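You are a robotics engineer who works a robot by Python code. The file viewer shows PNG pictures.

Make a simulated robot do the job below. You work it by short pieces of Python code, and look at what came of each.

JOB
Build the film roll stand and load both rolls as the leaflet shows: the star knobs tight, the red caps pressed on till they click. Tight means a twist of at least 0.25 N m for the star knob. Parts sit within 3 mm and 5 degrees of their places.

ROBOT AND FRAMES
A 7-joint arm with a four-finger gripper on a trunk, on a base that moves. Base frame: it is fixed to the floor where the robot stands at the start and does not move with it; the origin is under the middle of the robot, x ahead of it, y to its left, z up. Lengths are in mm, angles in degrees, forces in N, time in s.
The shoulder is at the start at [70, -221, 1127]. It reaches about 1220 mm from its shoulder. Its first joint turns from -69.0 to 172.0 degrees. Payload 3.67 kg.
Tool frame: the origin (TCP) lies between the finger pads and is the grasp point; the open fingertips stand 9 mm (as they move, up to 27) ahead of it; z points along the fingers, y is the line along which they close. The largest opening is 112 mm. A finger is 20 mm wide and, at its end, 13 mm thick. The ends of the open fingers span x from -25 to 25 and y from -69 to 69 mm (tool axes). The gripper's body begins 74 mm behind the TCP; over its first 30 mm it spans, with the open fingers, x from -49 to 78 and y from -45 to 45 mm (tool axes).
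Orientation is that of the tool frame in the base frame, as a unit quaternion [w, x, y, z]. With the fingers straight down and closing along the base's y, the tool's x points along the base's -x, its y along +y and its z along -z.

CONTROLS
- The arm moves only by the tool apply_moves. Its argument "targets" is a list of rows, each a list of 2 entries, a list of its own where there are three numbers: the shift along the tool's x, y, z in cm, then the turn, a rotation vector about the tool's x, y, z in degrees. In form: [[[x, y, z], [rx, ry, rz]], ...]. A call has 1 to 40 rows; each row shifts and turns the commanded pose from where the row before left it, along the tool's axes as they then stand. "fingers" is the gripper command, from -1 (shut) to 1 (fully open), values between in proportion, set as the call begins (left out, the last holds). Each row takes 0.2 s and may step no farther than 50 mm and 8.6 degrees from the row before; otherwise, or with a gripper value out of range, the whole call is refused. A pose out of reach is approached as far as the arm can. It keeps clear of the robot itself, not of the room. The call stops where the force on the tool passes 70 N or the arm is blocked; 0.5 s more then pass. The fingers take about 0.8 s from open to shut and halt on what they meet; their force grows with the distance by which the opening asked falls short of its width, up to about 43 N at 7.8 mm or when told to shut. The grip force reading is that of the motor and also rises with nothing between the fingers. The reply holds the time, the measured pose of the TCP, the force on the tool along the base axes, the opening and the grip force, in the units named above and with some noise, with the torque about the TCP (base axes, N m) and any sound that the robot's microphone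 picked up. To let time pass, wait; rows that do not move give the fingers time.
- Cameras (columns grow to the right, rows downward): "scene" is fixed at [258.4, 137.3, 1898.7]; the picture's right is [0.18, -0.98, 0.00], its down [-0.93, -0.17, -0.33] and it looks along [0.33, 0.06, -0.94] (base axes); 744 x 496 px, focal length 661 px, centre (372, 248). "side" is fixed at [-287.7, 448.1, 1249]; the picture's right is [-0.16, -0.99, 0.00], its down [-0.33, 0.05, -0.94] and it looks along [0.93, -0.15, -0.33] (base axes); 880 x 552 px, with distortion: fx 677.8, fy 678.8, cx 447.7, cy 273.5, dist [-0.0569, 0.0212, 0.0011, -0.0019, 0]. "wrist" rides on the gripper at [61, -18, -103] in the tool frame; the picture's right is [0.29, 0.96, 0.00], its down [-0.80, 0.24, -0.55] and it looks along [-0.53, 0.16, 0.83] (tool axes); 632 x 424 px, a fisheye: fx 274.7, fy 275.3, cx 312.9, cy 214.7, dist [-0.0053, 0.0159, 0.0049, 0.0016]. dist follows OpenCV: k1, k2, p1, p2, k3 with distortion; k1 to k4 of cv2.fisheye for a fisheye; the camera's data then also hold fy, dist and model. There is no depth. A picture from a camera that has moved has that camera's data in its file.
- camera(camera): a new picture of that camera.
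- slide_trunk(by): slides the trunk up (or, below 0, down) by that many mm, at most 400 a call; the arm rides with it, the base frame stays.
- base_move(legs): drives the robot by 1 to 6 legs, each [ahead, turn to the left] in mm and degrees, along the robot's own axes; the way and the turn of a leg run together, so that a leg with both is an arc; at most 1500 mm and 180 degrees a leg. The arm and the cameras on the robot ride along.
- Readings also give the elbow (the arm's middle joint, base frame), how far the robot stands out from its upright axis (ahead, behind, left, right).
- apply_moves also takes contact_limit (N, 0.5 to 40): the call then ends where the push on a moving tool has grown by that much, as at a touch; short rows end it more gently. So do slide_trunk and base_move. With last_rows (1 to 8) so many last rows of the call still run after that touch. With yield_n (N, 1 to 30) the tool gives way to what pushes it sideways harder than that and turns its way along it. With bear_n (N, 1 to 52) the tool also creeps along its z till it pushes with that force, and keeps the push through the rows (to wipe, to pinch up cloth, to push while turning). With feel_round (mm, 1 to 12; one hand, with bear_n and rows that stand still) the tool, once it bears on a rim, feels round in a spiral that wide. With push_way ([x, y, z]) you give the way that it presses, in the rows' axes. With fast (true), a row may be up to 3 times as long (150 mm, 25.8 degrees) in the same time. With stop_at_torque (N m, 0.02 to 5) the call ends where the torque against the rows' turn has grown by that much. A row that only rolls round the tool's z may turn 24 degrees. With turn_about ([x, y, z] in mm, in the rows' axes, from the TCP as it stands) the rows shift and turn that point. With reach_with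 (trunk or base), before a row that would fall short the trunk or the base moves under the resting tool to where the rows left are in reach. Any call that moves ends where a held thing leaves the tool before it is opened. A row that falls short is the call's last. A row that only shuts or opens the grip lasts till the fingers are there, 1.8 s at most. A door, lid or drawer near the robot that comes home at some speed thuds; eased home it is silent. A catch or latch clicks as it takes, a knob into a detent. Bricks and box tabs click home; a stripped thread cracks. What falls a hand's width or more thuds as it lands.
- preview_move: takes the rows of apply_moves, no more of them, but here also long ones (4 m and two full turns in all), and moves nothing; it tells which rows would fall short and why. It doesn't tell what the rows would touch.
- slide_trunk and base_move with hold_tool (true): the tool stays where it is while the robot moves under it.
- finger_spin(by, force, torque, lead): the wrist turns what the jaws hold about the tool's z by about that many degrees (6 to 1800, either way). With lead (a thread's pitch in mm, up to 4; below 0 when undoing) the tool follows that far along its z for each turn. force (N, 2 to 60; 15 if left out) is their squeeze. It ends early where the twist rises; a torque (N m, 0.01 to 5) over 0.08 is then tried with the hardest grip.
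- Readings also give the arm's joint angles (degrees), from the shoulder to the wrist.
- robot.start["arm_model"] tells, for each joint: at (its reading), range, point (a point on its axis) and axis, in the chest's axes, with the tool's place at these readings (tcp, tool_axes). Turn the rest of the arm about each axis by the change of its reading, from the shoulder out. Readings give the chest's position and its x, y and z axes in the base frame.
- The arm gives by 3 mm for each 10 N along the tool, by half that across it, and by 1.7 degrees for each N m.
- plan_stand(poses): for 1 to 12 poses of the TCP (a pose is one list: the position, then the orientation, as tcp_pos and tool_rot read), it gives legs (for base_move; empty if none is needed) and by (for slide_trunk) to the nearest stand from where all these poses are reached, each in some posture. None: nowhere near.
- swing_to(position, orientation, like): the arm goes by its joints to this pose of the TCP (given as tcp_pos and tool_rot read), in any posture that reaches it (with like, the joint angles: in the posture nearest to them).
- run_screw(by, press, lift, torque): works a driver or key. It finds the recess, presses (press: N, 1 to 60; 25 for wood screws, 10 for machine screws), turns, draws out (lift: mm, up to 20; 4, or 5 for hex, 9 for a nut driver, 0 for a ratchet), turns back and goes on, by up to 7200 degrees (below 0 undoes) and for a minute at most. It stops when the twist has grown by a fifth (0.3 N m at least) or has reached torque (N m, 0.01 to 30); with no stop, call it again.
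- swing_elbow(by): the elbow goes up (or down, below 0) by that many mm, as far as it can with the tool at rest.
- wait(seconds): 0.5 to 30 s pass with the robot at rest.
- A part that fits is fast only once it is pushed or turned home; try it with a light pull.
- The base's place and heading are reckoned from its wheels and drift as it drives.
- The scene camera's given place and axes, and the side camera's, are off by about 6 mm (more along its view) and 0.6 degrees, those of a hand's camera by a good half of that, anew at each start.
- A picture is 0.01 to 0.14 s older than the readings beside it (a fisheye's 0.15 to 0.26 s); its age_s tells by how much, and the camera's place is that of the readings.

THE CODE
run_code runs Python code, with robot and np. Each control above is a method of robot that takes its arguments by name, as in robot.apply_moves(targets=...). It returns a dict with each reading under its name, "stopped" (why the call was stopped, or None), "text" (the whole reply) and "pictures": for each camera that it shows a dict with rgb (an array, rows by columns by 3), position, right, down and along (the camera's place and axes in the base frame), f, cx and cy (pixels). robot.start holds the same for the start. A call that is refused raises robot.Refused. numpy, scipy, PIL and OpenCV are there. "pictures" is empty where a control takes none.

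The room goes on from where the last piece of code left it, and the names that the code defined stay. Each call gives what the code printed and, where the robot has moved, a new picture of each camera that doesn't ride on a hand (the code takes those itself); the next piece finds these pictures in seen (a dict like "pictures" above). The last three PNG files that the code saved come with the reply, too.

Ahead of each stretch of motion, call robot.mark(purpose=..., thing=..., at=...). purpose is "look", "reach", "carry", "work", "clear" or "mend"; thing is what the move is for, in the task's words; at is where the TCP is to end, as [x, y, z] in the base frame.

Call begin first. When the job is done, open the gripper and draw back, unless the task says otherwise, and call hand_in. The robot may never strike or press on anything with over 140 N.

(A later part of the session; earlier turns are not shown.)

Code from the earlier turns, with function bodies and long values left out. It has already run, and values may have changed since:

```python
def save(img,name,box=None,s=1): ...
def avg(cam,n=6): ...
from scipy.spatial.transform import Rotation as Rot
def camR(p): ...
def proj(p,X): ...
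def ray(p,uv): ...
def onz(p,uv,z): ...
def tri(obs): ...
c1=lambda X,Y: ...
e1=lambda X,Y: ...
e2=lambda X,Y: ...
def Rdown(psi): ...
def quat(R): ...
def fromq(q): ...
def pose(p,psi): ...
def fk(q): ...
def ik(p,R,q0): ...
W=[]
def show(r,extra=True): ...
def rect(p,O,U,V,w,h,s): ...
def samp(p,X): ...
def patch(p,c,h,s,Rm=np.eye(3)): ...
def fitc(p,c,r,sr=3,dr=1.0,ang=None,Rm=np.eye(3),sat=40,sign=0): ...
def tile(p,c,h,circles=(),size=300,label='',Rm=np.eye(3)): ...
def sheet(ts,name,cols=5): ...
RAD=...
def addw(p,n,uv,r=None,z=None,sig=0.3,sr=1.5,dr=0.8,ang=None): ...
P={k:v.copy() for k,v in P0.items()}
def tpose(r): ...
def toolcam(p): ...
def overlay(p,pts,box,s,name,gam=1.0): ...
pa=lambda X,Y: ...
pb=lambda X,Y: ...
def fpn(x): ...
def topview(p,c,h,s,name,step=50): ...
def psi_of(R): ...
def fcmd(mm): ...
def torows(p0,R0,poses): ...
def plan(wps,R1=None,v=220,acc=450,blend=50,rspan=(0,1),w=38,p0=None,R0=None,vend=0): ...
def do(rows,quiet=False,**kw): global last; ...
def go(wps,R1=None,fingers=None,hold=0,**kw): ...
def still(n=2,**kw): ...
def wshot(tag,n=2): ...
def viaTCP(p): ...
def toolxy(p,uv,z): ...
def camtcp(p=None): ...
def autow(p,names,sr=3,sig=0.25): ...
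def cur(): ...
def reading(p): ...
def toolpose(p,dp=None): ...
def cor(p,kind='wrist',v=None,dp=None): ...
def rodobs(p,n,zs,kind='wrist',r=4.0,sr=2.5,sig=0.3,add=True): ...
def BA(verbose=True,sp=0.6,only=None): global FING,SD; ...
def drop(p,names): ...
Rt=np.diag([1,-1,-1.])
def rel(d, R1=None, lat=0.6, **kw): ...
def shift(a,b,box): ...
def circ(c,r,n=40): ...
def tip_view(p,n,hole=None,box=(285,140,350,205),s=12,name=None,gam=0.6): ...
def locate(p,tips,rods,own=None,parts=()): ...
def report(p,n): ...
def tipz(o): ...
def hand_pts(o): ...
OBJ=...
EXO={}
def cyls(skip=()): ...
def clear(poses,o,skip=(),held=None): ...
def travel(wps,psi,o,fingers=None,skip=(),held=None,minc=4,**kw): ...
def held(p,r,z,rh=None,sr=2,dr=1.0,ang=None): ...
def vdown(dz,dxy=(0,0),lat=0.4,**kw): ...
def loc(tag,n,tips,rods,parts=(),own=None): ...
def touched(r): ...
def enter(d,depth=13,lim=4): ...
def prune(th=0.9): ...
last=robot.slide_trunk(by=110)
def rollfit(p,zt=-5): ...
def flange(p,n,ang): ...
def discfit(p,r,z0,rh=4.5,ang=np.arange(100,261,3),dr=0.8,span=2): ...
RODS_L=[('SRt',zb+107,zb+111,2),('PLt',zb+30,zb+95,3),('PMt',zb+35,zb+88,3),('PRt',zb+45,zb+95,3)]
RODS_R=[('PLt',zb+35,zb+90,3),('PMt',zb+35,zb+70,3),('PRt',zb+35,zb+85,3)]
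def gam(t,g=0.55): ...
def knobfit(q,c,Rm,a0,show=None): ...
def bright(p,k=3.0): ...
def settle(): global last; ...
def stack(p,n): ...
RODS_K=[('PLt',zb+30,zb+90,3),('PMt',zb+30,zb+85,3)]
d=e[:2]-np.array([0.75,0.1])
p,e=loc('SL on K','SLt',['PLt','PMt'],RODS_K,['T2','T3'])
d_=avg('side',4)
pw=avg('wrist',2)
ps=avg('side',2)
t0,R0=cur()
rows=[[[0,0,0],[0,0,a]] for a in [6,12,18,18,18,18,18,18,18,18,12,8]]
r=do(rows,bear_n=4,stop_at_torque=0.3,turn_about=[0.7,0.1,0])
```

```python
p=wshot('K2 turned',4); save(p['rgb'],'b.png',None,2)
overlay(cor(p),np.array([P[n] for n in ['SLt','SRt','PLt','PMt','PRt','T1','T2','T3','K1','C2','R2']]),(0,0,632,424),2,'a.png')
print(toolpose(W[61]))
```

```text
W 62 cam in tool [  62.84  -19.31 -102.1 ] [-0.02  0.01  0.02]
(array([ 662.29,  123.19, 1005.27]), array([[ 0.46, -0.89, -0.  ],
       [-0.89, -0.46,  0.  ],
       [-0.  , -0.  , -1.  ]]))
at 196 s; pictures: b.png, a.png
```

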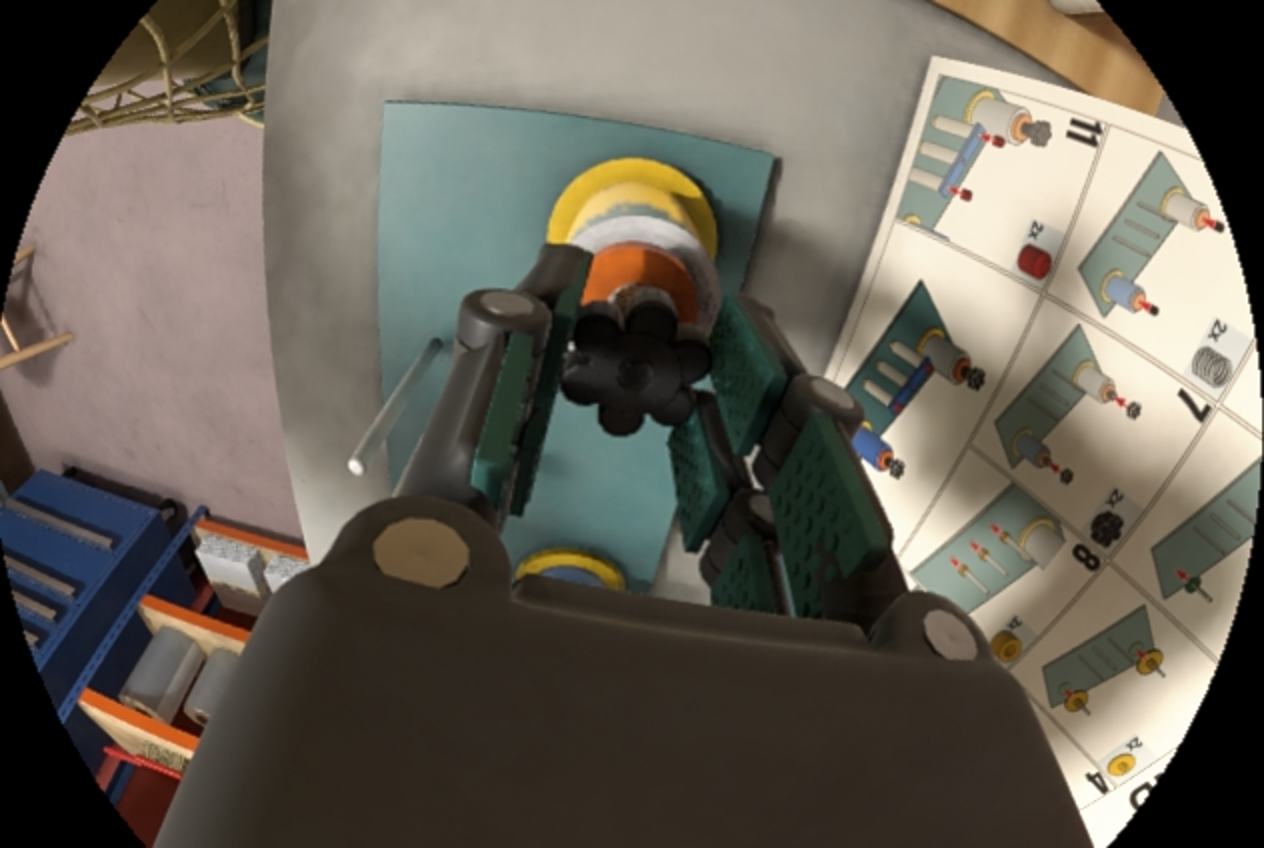

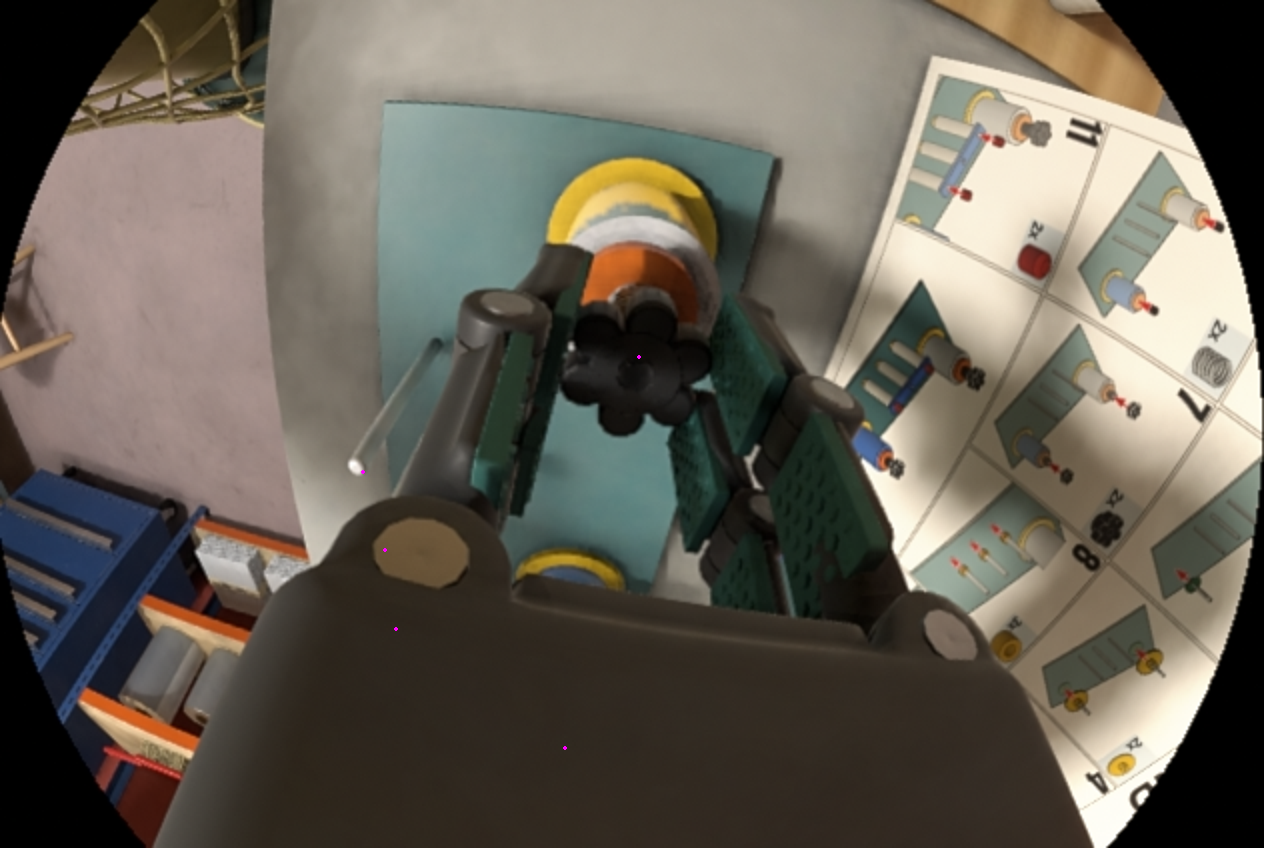

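```python
robot.mark(purpose='work',thing='star knob on the left spindle',at=[662,122,1000])
last=robot.finger_spin(by=1800,force=15,torque=0.36,lead=1.25); print(last['text']); print(cur()[0],psi_of(cur()[1]))
p=wshot('K2 spun',4); save(p['rgb'],'b.png',None,2)
```

```text
time: 262.3
tcp_pos: [662.5, 123.8, 1001.4]
tool_rot: [0.001, 0.999, 0.039, -0.001]
ft_force: [-0.5, -0.2, 0.0]
mean force: [0.36, -0.1, 0.48]
ft_torque: [-0.01, 0.03, -0.01]
opening: 54.2
grip_force: 0.1
joint angles: [140.8, -13.9, -26.3, 125.7, 53.4, -33.7, 155.4]
elbow: [386.2, 197.0, 1609.5]
trunk travel left (down, up): [-686.0, 154.0]
robot x, y, heading: [-0.0, 1.1, 41.8]
stands out: [659.0, 280.0, 300.0, 419.0]
chest position: [0.9, -0.0, 1237.5]
chest axes: [[0.745, 0.6671, -0.0003], [-0.6671, 0.745, 0.0], [0.0002, 0.0002, 1.0]]
fingers rolled: 1010.0
strokes: 7
[ 662.56  123.97 1001.5 ] -175.46160628190302
W 63 cam in tool [  61.22  -18.37 -103.66] [-0.06  0.06  0.13]
at 262 s; pictures: scene, side, b.png
```

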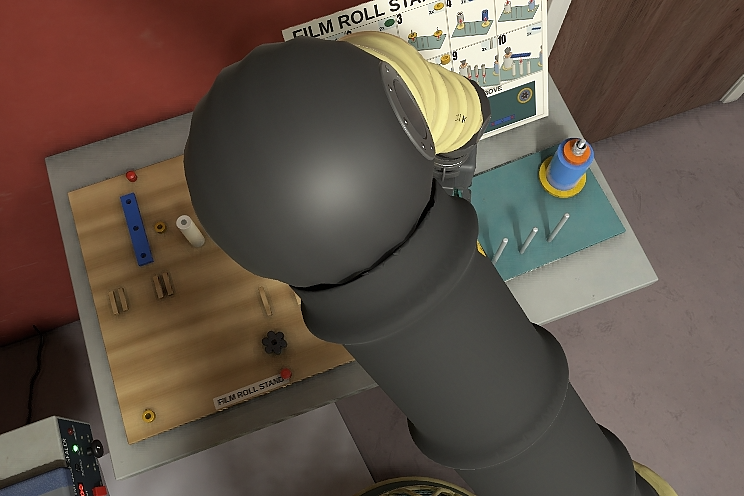

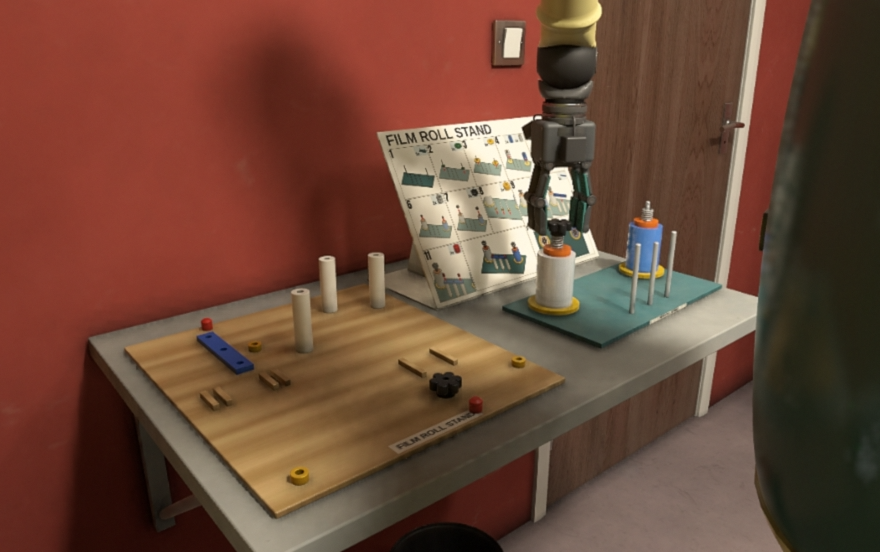

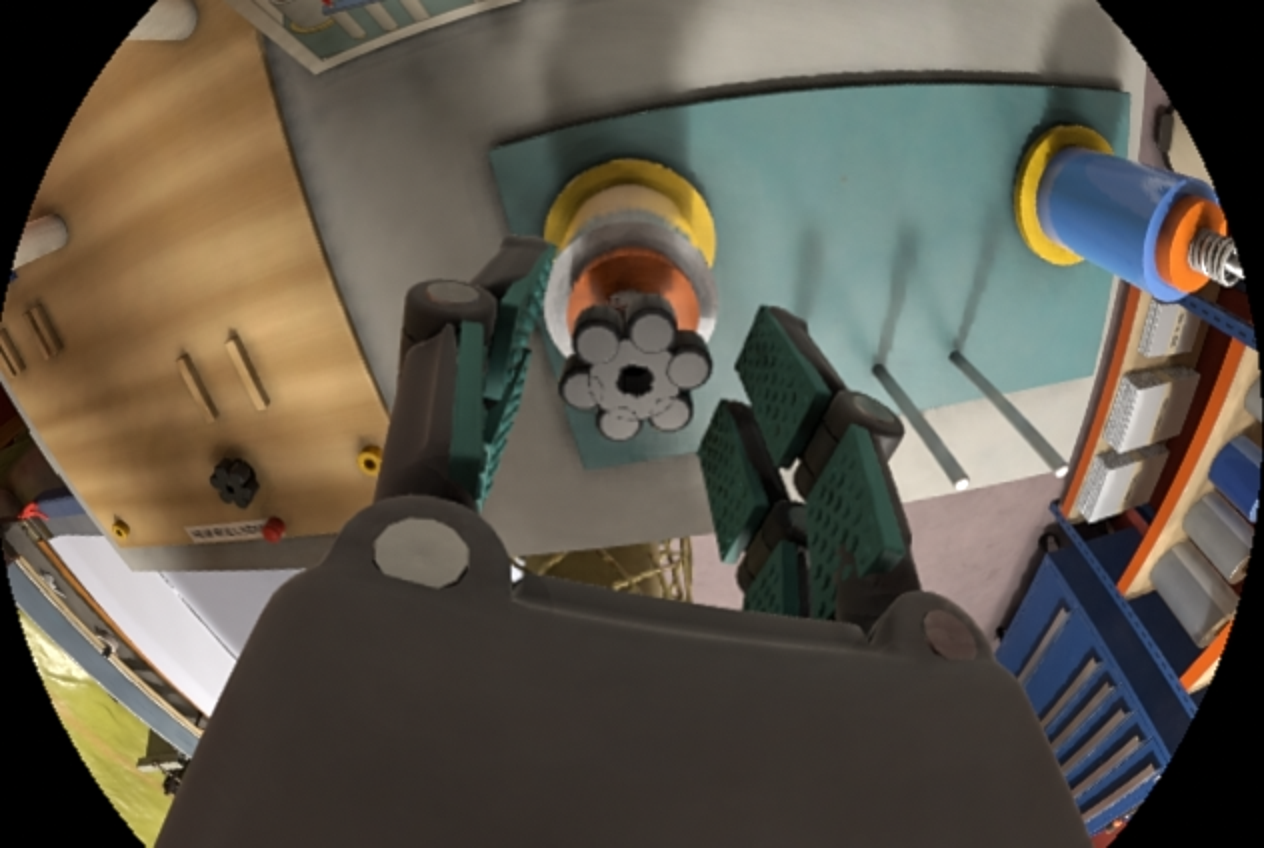

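```python
p=W[63]
ts=locate(p,['PMt','PRt'],[('PMt',870,935,3),('PRt',870,940,3)],None,['K1','C2'])
sheet(ts,'a.png',6)
ps=avg('side',8); q=cor(ps,'side')
u=proj(q,[P['SLt']])[0]; print(u)
pts=[[P['SLt'][0],P['SLt'][1],z] for z in (946,965.5,987.5)]
im1=overlay(q,np.array(pts),(int(u[0])-30,int(u[1])-25,int(u[0])+30,int(u[1])+45),12,None,0.7)
u=proj(q,[P['SRt']])[0]
pts=[[P['SRt'][0],P['SRt'][1],z] for z in (946,965.5,979.5)]
im2=overlay(q,np.array(pts),(int(u[0])-30,int(u[1])-25,int(u[0])+30,int(u[1])+45),12,None,0.7)
sheet([im1,im2],'b.png',2)
for z in (11,14,17):
    h,D,t=knobfit(cor(p,'tool'),[0,0,z],Rt,0)
t.save('c.png')
```

```text
PMt [(870, np.float64(-0.66), 3.8), (902, np.float64(-0.7), 3.8), (935, np.float64(-0.76), 3.8)]
PRt [(870, np.float64(-0.16), 3.8), (905, np.float64(-0.4), 3.8), (940, np.float64(-0.5), 3.8)]
[558.22 225.93]
hole [ 0.75 -0.14 11.  ] 4.22 lobes [ 0.81  0.03 11.  ] [12.79 13.63 13.36] [5.1 5.  5.1 5.  5.1 5.2]
hole [-0.79  0.36 14.  ] 4.33 lobes [-0.7   0.48 14.  ] [13.13 13.13 13.7 ] [5.3 5.2 5.2 5.2 5.1 5.3]
hole [-2.3   0.86 17.  ] 4.41 lobes [-2.29  0.8  17.  ] [13.45 13.45 13.47] [5.4 5.3 5.3 5.3 5.2 5.3]
at 262 s; pictures: a.png, b.png, c.png
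```

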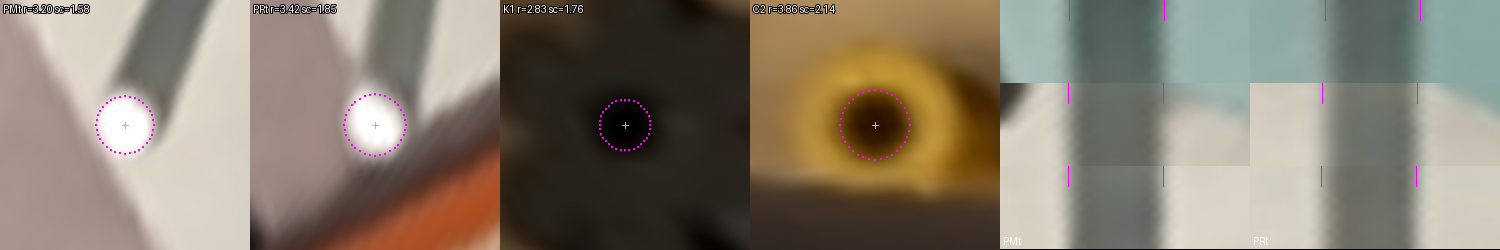

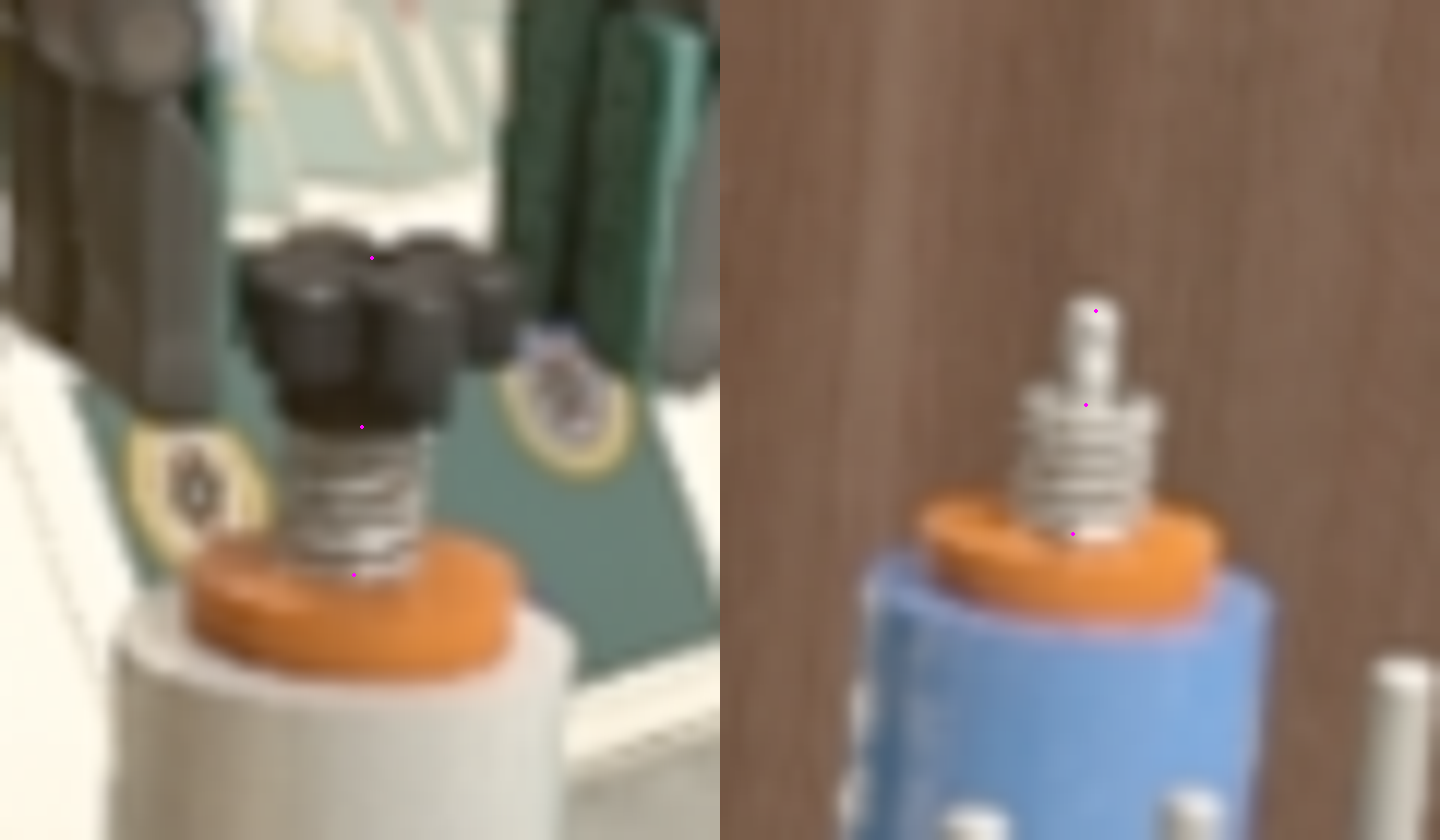

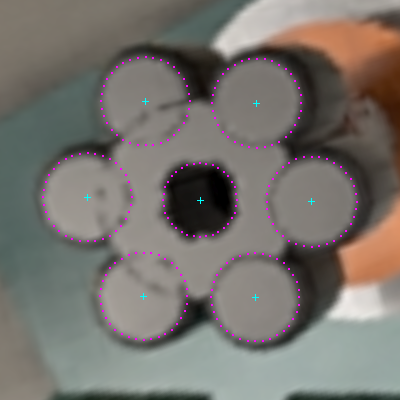

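```python
drop(p,['K1']); BA(False,sp=1.0); e=report(p,'SLt')
def rollrows(A,dz=0.0,d=(0,0),mx=22):
    n=int(np.ceil(abs(A)/mx))+2
    w=np.ones(n); w[0]=w[-1]=0.35; w[1]=w[-2]=0.75
    while abs(A)*w.max()/w.sum()>mx+1.5:
        n+=1; w=np.ones(n); w[0]=w[-1]=0.35; w[1]=w[-2]=0.75
    w=w/w.sum()
    return [[[0,0,float(dz*a/10)],[0,0,float(A*a)]] for a in w]
rows=rollrows(-300); print(len(rows),rows[3])
t_,R_=cur(); poses=[(t_,R_*Rot.from_rotvec([0,0,np.radians(a)])) for a in range(0,360,10)]
clear(poses,54,skip=['SLt','discL'])
print(robot.preview_move(targets=rows+rollrows(300))['text'])
print(Rt)
```

```text
chi2/n 0.62 wrist [-2.12  1.08 -3.67 -0.05  0.18 -0.42] sd [0.13 0.27 0.49 0.02 0.03 0.03] cam in tool [  61.47  -20.36 -107.15]
SLt in tool [-0.53  0.42 21.04] tool [ 663.04  122.88 1000.88] tilt [-0.22 -0.07]
16 [[0, 0, 0.0], [0, 0, -21.126760563380284]]
clear [('rollL', 39.2), ('PLt', 71.8), ('PMt', 109.6), ('leaflet', 133.0), ('PRt', 151.2)]
every row is in reach
[[ 1.  0.  0.]
 [ 0. -1.  0.]
 [ 0.  0. -1.]]
at 262 s; pictures: scene, side
```

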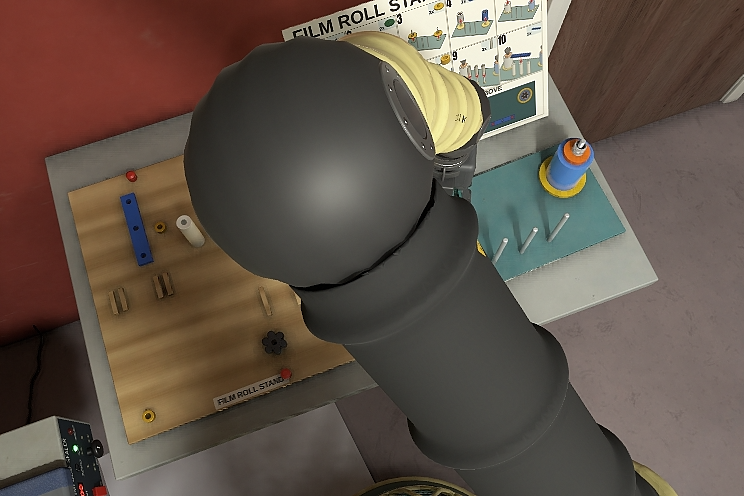

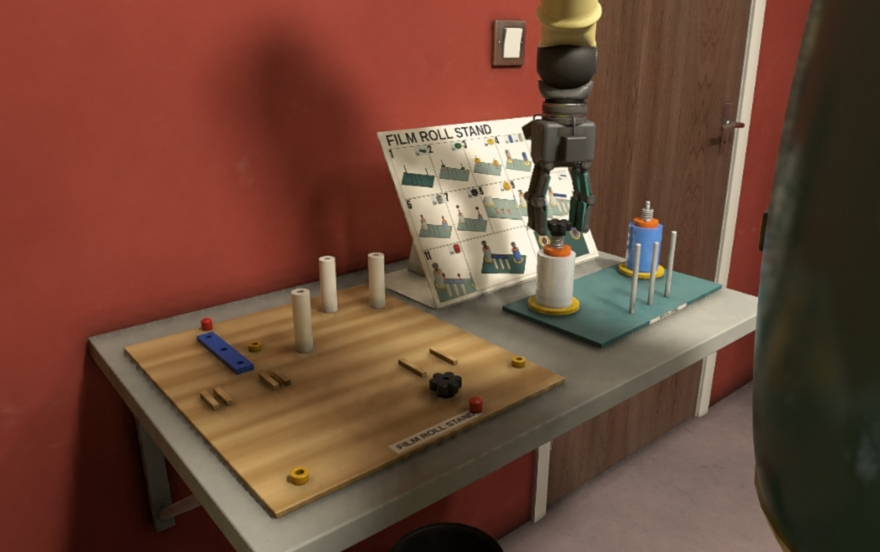

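```python
robot.mark(purpose='work',thing='star knob on the left spindle',at=[662.5,122.3,999])
rows=rollrows(-300); rows[0][0]=[float(e[0]/10),float(e[1]/10),0]
do(rows)
last=robot.finger_spin(by=1200,force=15,torque=0.36,lead=1.25); print(last['text']); print(cur()[0],psi_of(cur()[1]))
p=wshot('K2 spun2',4); save(p['rgb'],'b.png',None,2)
```

```text
t 266.0 pos [661.9, 123.1, 1001.1] F [-0.3, 0.3, -0.3] T [-0.01, 0.03, 0.03] open 54.2 grip 0.0 stopped None
    joint angles: [150.0, 38.3, 6.3, 125.9, -63.6, -41.1, -41.6]
    joints allow a turn about the tool's z of: [310.0, -140.0]
    psi 124.72 tilt [-0.04 -0.01]
time: 284.8
tcp_pos: [663.4, 123.0, 1001.3]
tool_rot: [-0.001, 0.721, 0.693, 0.0]
ft_force: [0.4, 0.7, 0.4]
mean force: [-0.15, -0.1, 0.26]
ft_torque: [-0.02, 0.03, -0.03]
opening: 54.2
grip_force: 0.1
joint angles: [148.9, 12.1, -9.6, 125.8, -13.5, -22.0, 132.0]
elbow: [494.8, -7.7, 1653.9]
trunk travel left (down, up): [-685.0, 155.0]
robot x, y, heading: [-0.0, 1.1, 41.8]
stands out: [630.0, 280.0, 300.0, 411.0]
chest position: [0.2, 0.4, 1237.6]
chest axes: [[0.745, 0.6671, -0.0002], [-0.6671, 0.745, 0.0004], [0.0004, -0.0002, 1.0]]
fingers rolled: 234.0
strokes: 3
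stopped: the twist at the wrist rose to the torque asked for
[663.1  123.12 999.87] -92.20071876210994
W 64 cam in tool [  61.16  -18.48 -100.69] [-0.16 -0.01  0.14]
at 285 s; pictures: scene, side, b.png
```

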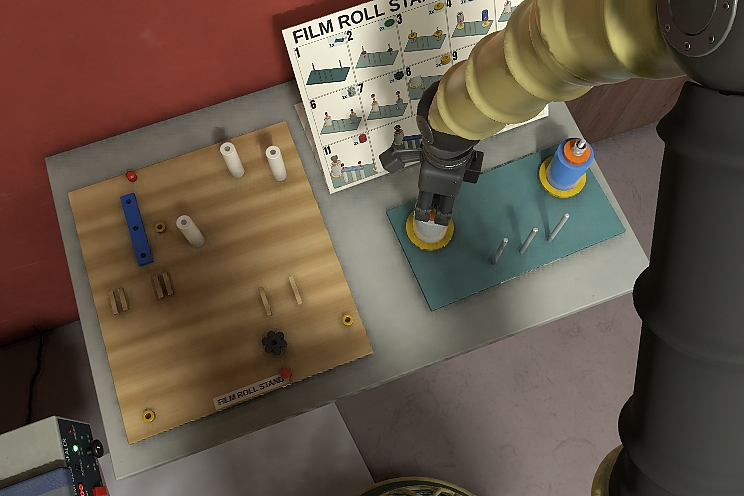

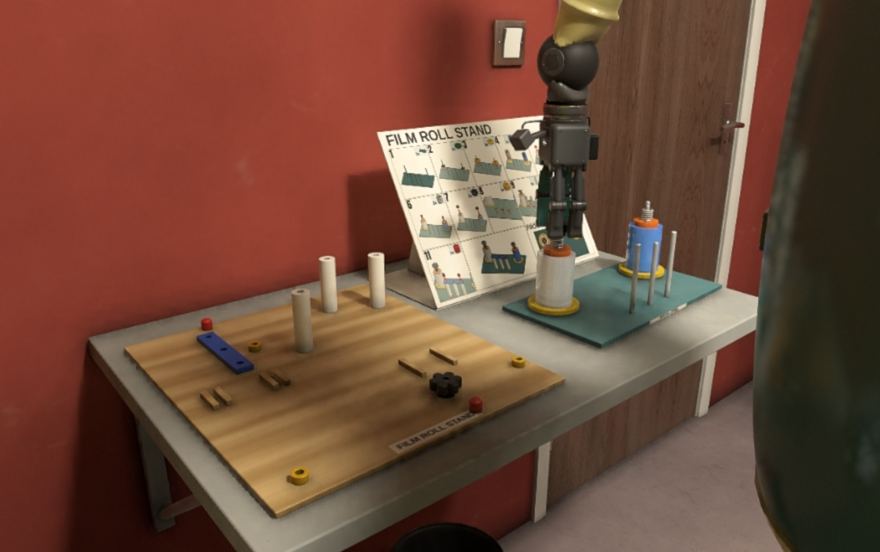

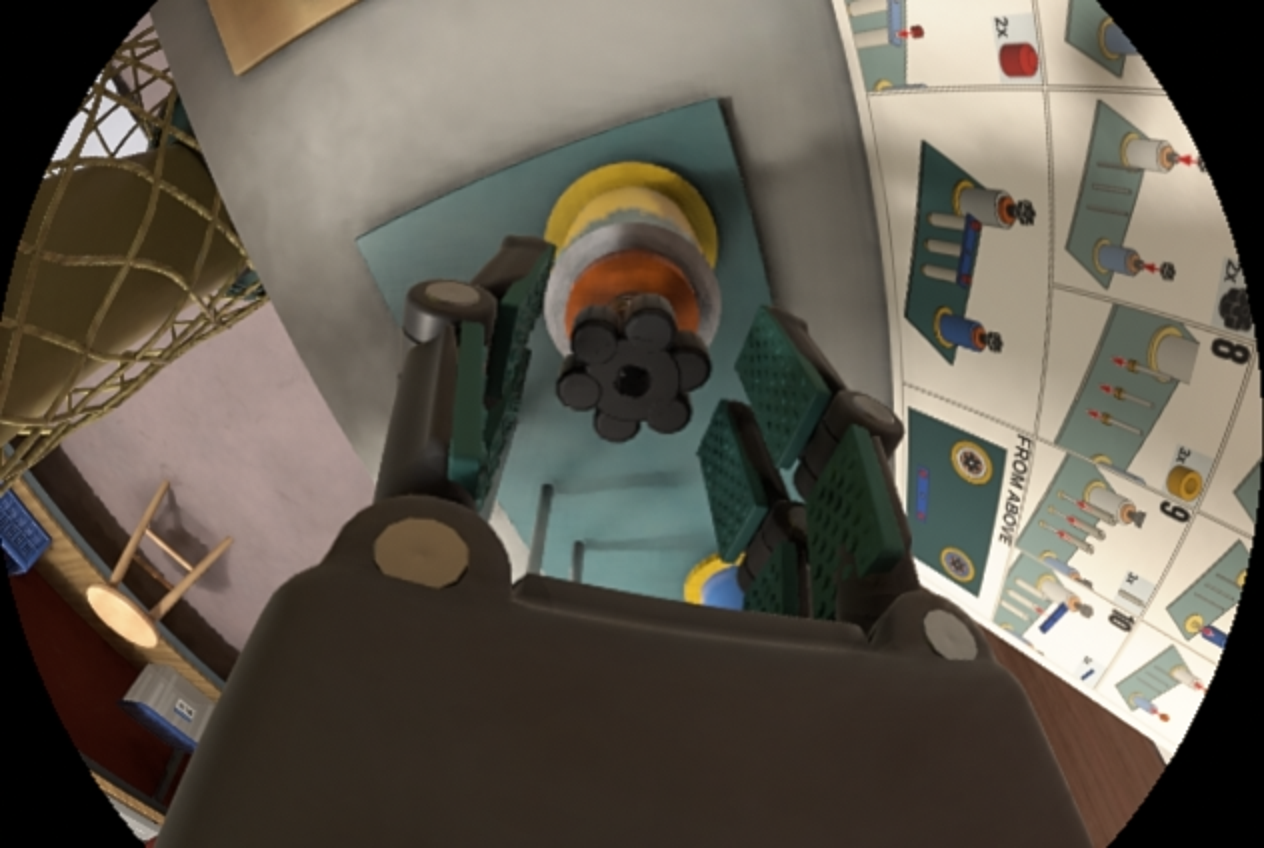

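```python
sc=avg('scene',6); q=cor(sc,'scene')
im=overlay(q,np.array([P[n] for n in ['bBL','bFL','bFR','bBR','SRt','PLt','PMt','PRt','PLb','PMb','PRb']]),(380,120,640,320),4,'c.png')
EXO['knobL']=(P['SLt'][:2].copy(),20,988)
t_,R_=cur(); K=P['K1']
rows,poses=plan([t_+[0,0,45],[K[0],K[1],1000],[K[0],K[1],K[2]+48]],32,blend=[22,60],rspan=(0.04,0.85))
print(len(rows),np.sum([r[1] for r in rows],0))
clear(poses,54,skip=['K1']); print(robot.preview_move(targets=rows)['text'])
```

```text
21 [  -0.     -0.22 -124.2 ]
clear [('knobL', 6.5), ('SLt', 22.5), ('discL', 31.8), ('rollL', 40.1), ('R2', 42.2)]
every row is in reach
at 285 s; pictures: scene, side, c.png
```

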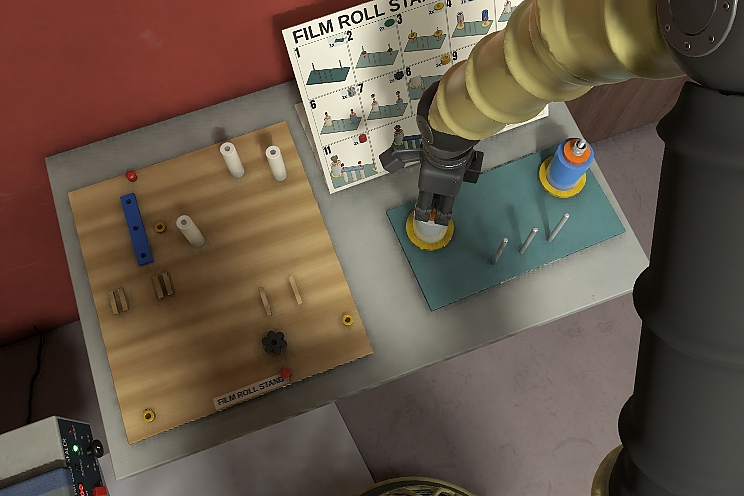

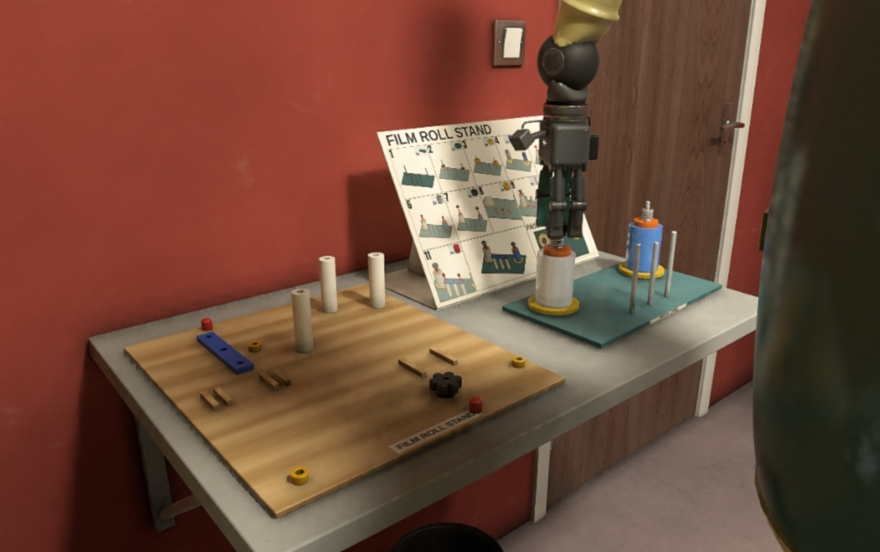

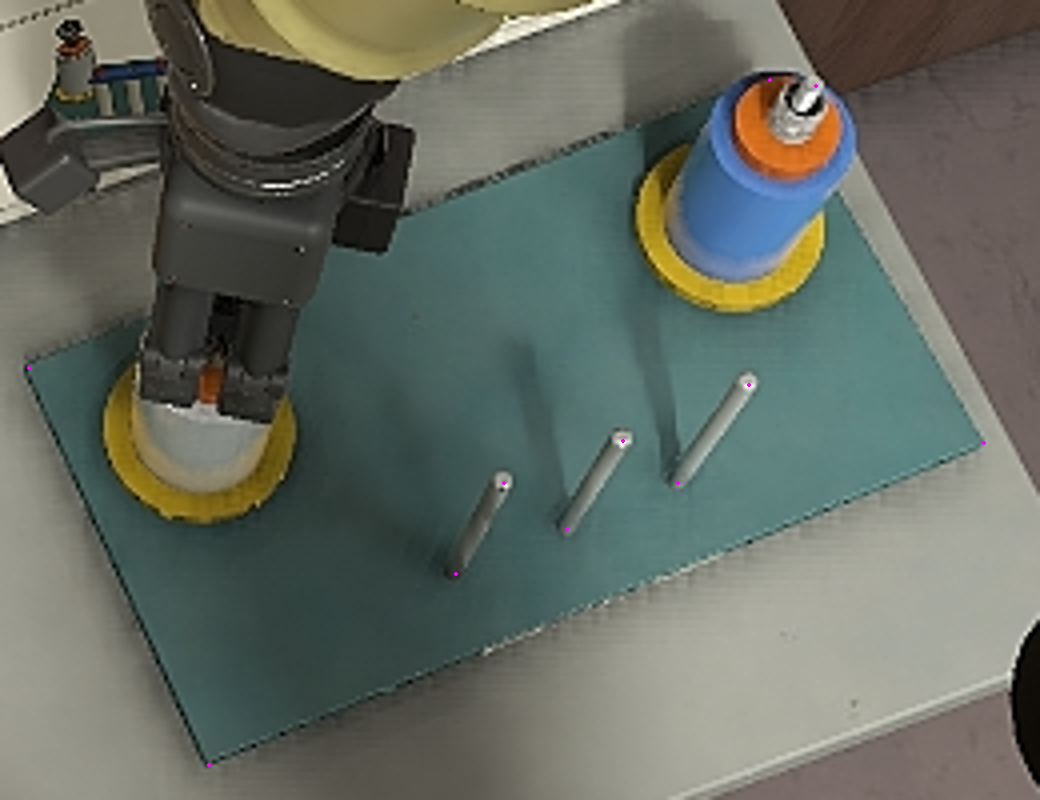

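```python
robot.mark(purpose='reach',thing='second star knob',at=[float(K[0]),float(K[1]),float(K[2]+14.5)])
travel([t_+[0,0,50],[K[0],K[1],1000],[K[0],K[1],K[2]+48]],32,54,skip=['K1'],blend=[22,60],rspan=(0.04,0.85))
settle(); p=wshot('K1 hover',3); save(p['rgb'],'b.png',None,2)
ts=autow(p,['C2','T1','T2','T3'])
h,D,t=knobfit(bright(cor(p),2),P['K1'],np.eye(3),32); t.save('c.png'); sheet(ts,'a.png',6)
```

```text
clear [('knobL', 6.5), ('SLt', 22.5), ('discL', 31.8), ('rollL', 40.1), ('R2', 42.2)]
t 289.4 pos [425.2, 333.5, 914.5] F [0.9, 0.0, 0.2] T [0.0, 0.02, -0.03] open 54.2 grip 0.2 stopped None
    joint angles: [135.4, -1.6, 23.8, 126.8, -56.0, -18.7, 82.9]
    joints allow a turn about the tool's z of: [130.0, -270.0]
    psi 31.92 tilt [ 0.01 -0.  ]
W 65 cam in tool [  61.19  -19.39 -101.8 ] [-0.06  0.17  0.04]
hole [425.6  334.12 866.08] 4.37 lobes [425.09 333.71 866.08] [13.87 14.23 13.62] [6.  5.4 6.  5.3 5.6 6. ]
at 290 s; pictures: scene, side, b.png, c.png, a.png
```

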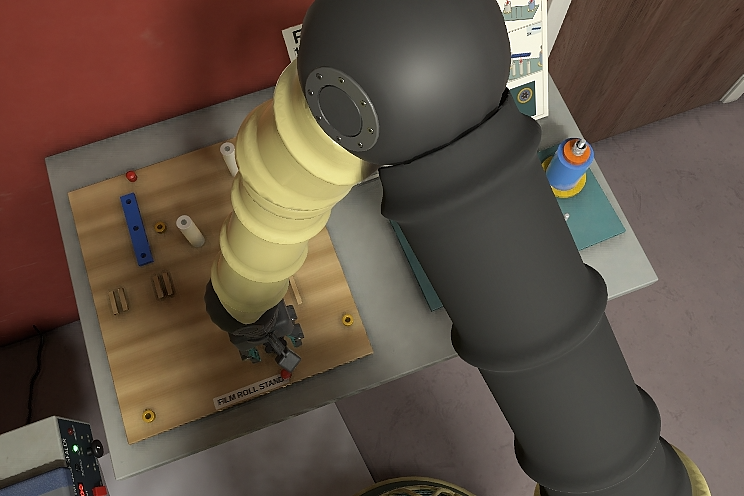

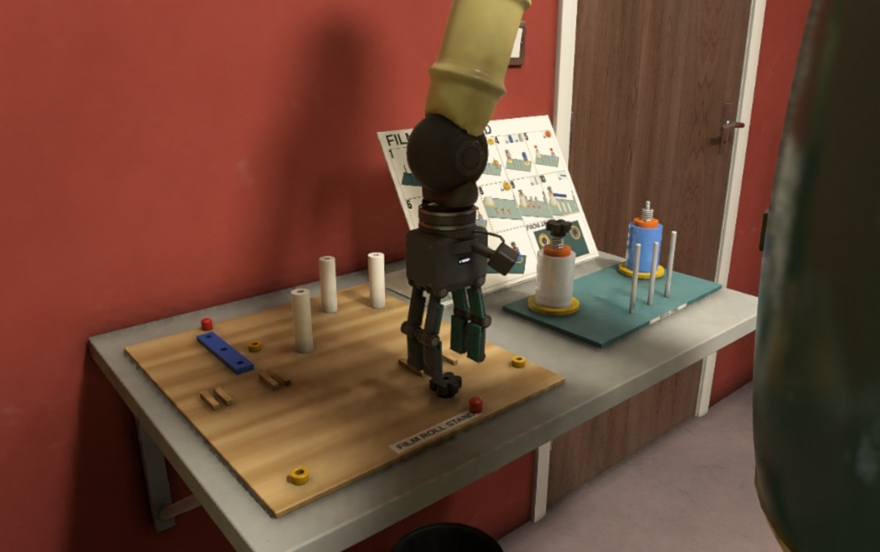

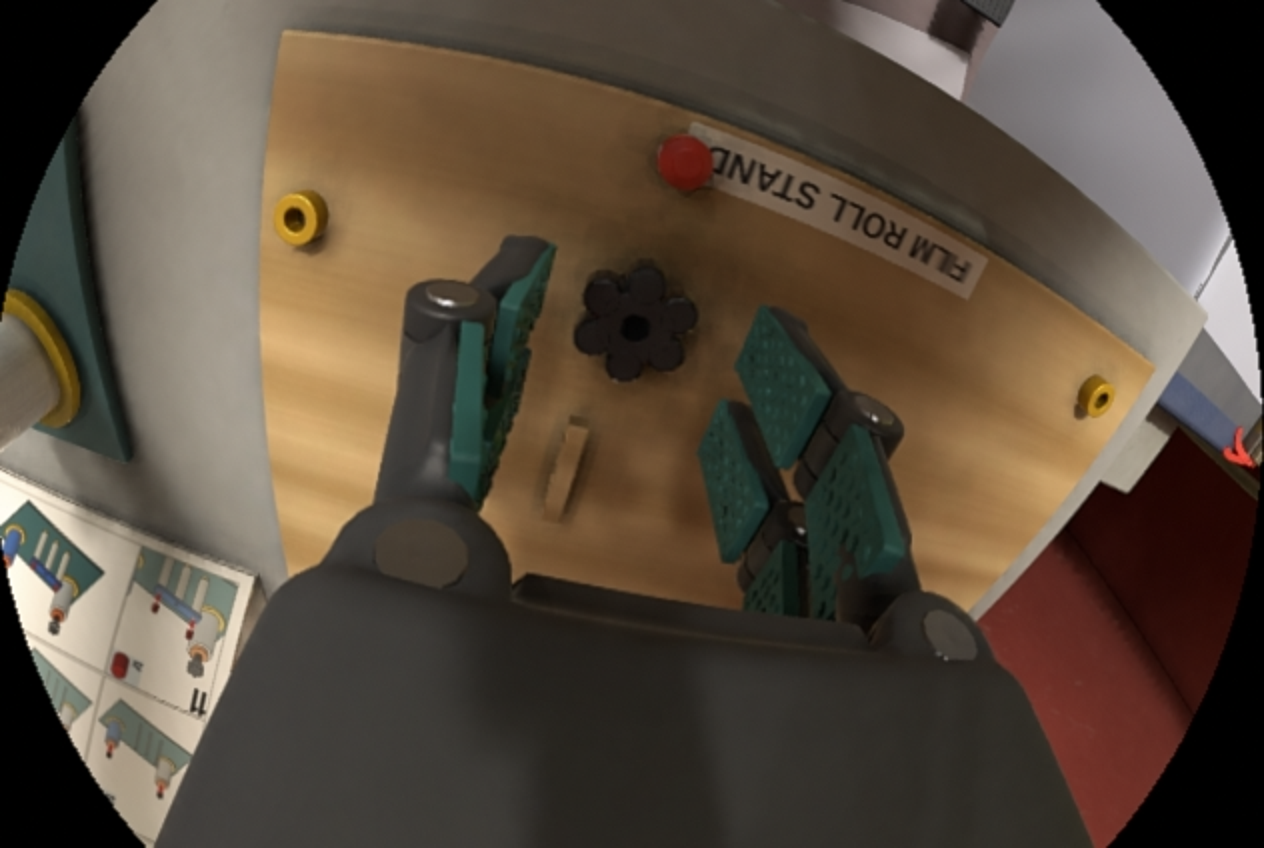

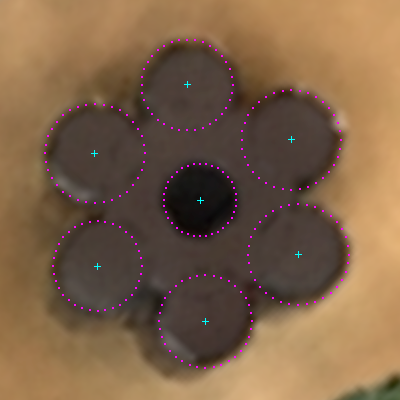

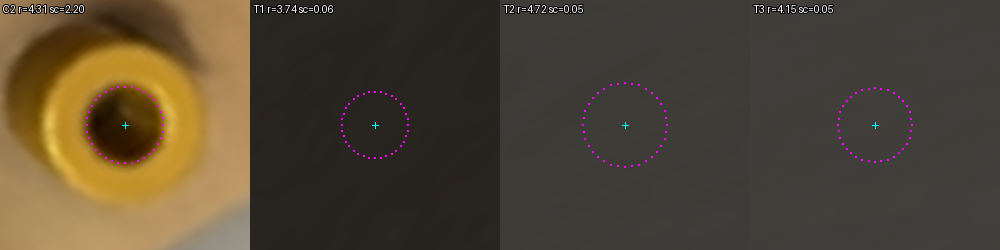

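```python
drop(p,['T1','T2','T3']); ts=autow(p,['C3']); addw(p,'K1',proj(cor(p),h)[0],sig=0.3); BA(False,sp=1.0); e=report(p,'K1')
t_,R_=cur()
rel([e[0],e[1],e[2]-14.5],34,v=90,acc=250)
still(2,fingers=fcmd(28)); settle()
p=wshot('K1 held',3); h,D,t=knobfit(bright(cor(p,'tool'),2),[0,0,14.5],Rt,0); t.save('c.png'); save(p['rgb'],'b.png',None,2)
ts+=autow(p,['C2','C3']); sheet(ts,'a.png',6); BA(False,sp=1.0); report(p,'K1'); show(last)
```

```text
chi2/n 0.61 wrist [-2.13  1.08 -3.66 -0.05  0.18 -0.42] sd [0.13 0.27 0.49 0.02 0.03 0.03] cam in tool [  61.47  -20.37 -107.14]
K1 in tool [-0.63  0.87 47.48] tool [425.47 333.09 913.59] tilt [0.09 0.03]
t 291.0 pos [424.1, 335.9, 880.8] F [0.2, 0.2, 0.0] T [0.03, -0.01, 0.01] open 54.2 grip 0.1 stopped None
    joint angles: [132.4, -5.1, 21.6, 125.4, -57.2, -14.9, 82.9]
    joints allow a turn about the tool's z of: [130.0, -270.0]
    psi 33.63 tilt [-0.02 -0.04]
t 292.2 pos [424.6, 335.8, 880.9] F [0.4, -0.6, 0.4] T [0.0, -0.01, 0.04] open 35.8 grip 42.2 stopped None
    mean force: [-0.15, -0.1, 0.19]
    joint angles: [132.3, -5.0, 21.6, 125.3, -57.2, -15.0, 82.9]
    joints allow a turn about the tool's z of: [130.0, -270.0]
    psi 33.63 tilt [-0.03 -0.03]
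W 66 cam in tool [  58.8   -18.56 -102.9 ] [-0.03 -0.08  0.04]
hole [ 0.    0.17 14.5 ] 4.43 lobes [ 0.7   0.11 14.5 ] [13.47 14.2  13.78] [6.  5.5 6.1 6.1 5.9 5.7]
chi2/n 0.61 wrist [-2.13  1.08 -3.66 -0.05  0.18 -0.42] sd [0.13 0.27 0.49 0.02 0.03 0.03] cam in tool [  61.47  -20.37 -107.14]
K1 in tool [ 0.67 -1.64 13.57] tool [425.28 335.94 879.72] tilt [-0.01 -0.06]
t 292.7 pos [424.6, 335.8, 880.9] F [0.2, -0.3, 1.1] T [0.02, 0.02, 0.01] open 35.8 grip 41.4 stopped None
    mean force: [-0.35, 0.26, 0.3]
    joint angles: [132.3, -5.0, 21.6, 125.3, -57.2, -15.0, 82.9]
at 293 s; pictures: scene, side, c.png, b.png, a.png
```

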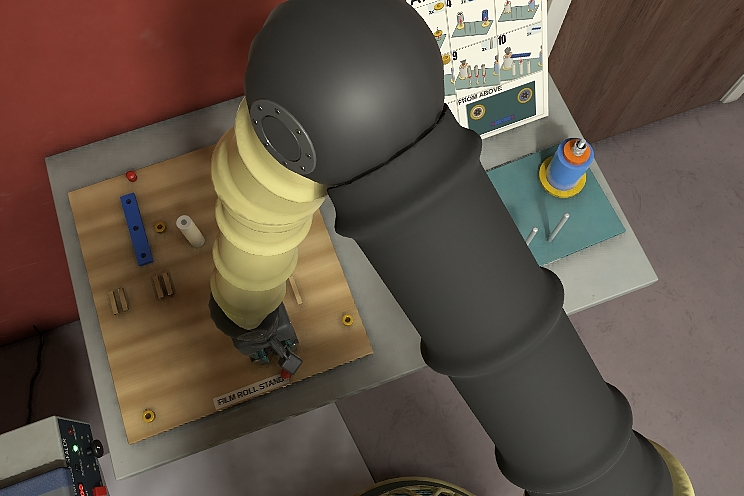

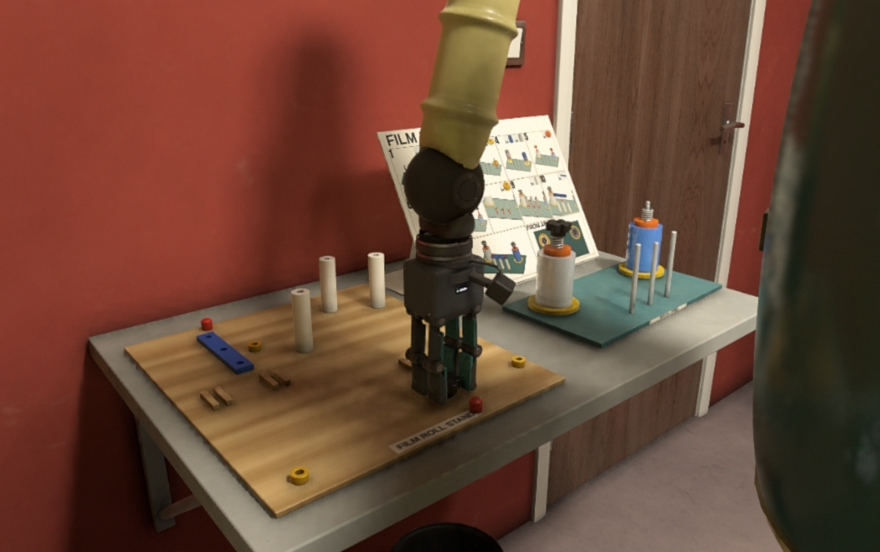

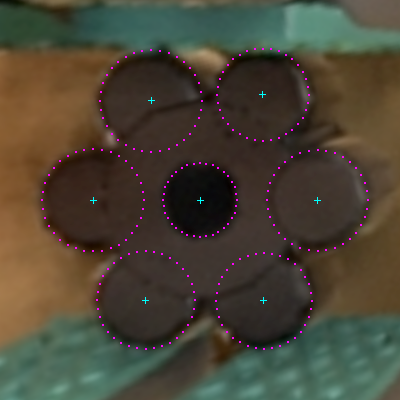

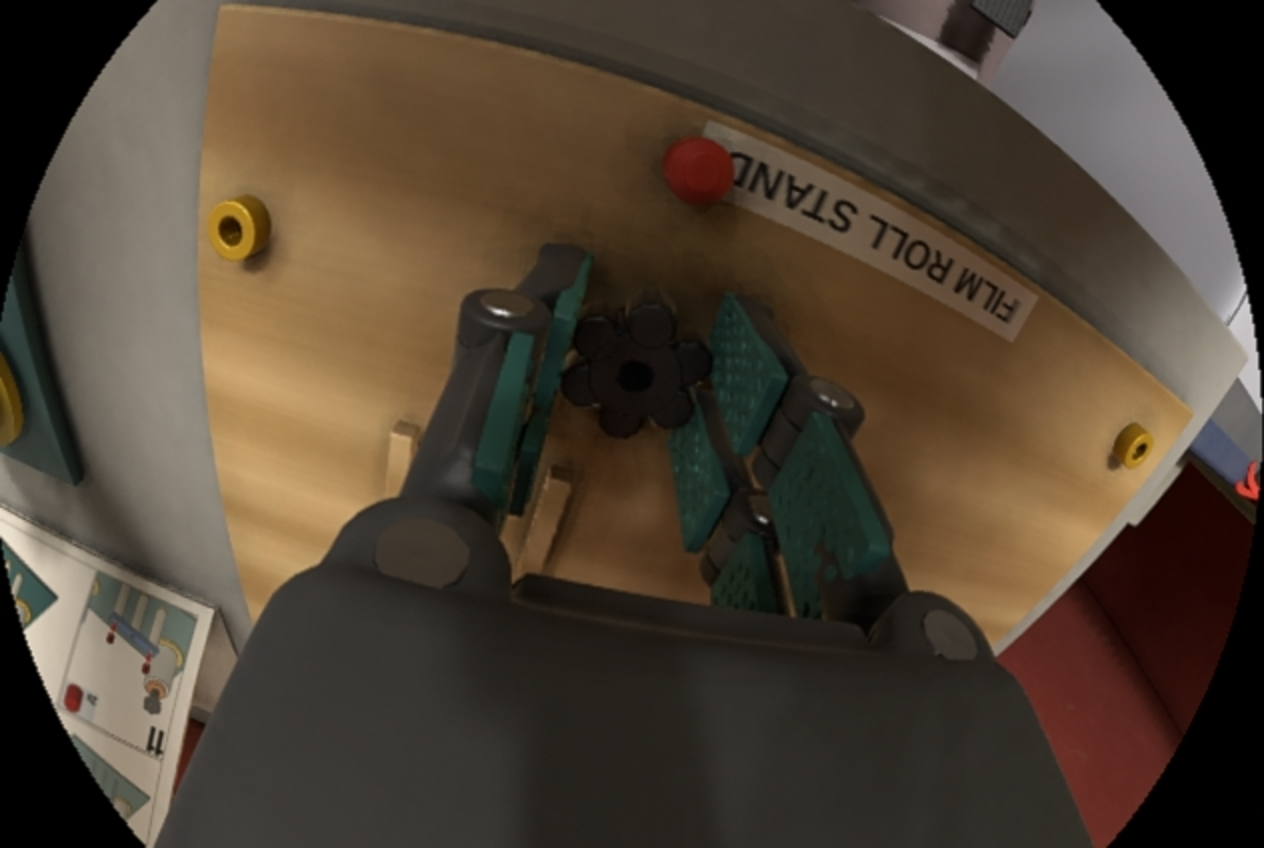

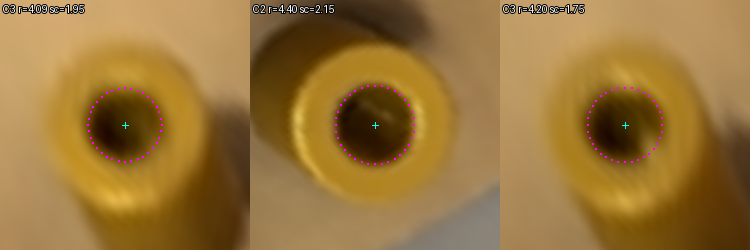

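```python
OBJ.pop('K1'); hk=np.array([0.45,0.03]); t_,R_=cur(); S=P['SRt']
robot.mark(purpose='carry',thing='second star knob',at=[float(S[0]),float(S[1]),1005.0])
psi=78; tgt=np.array([S[0],S[1],1034.])-Rdown(psi).apply([hk[0],hk[1],0])
ok=travel([t_+[0,0,70],[560,170,1062],[tgt[0],tgt[1],1075],tgt],psi,36,held=(20,34),blend=[50,90,30],rspan=(0.08,0.85))
if ok:
    settle(); p=wshot('K1 over SR',3); save(p['rgb'],'b.png',None,2)
    overlay(cor(p),np.array([P[n] for n in ['SLt','SRt','PLt','PMt','PRt','PLb','PMb','PRb']]),(0,0,632,424),2,'b.png')
```

```text
clear [('SRt', 20.4), ('R2', 24.1), ('knobL', 43.7), ('discR', 53.0), ('SLt', 55.3)]
t 297.2 pos [800.9, -86.8, 1033.1] F [0.0, 0.2, -0.5] T [-0.01, -0.02, 0.02] open 35.8 grip 42.4 stopped None
    joint angles: [163.9, 39.1, -24.1, 114.8, -43.3, -39.8, -38.4]
    joints allow a turn about the tool's z of: [300.0, -140.0]
    psi 78.19 tilt [0.09 0.11]
W 67 cam in tool [  59.99  -18.04 -105.17] [-0.15 -0.03 -0.11]
at 298 s; pictures: scene, side, b.png
```

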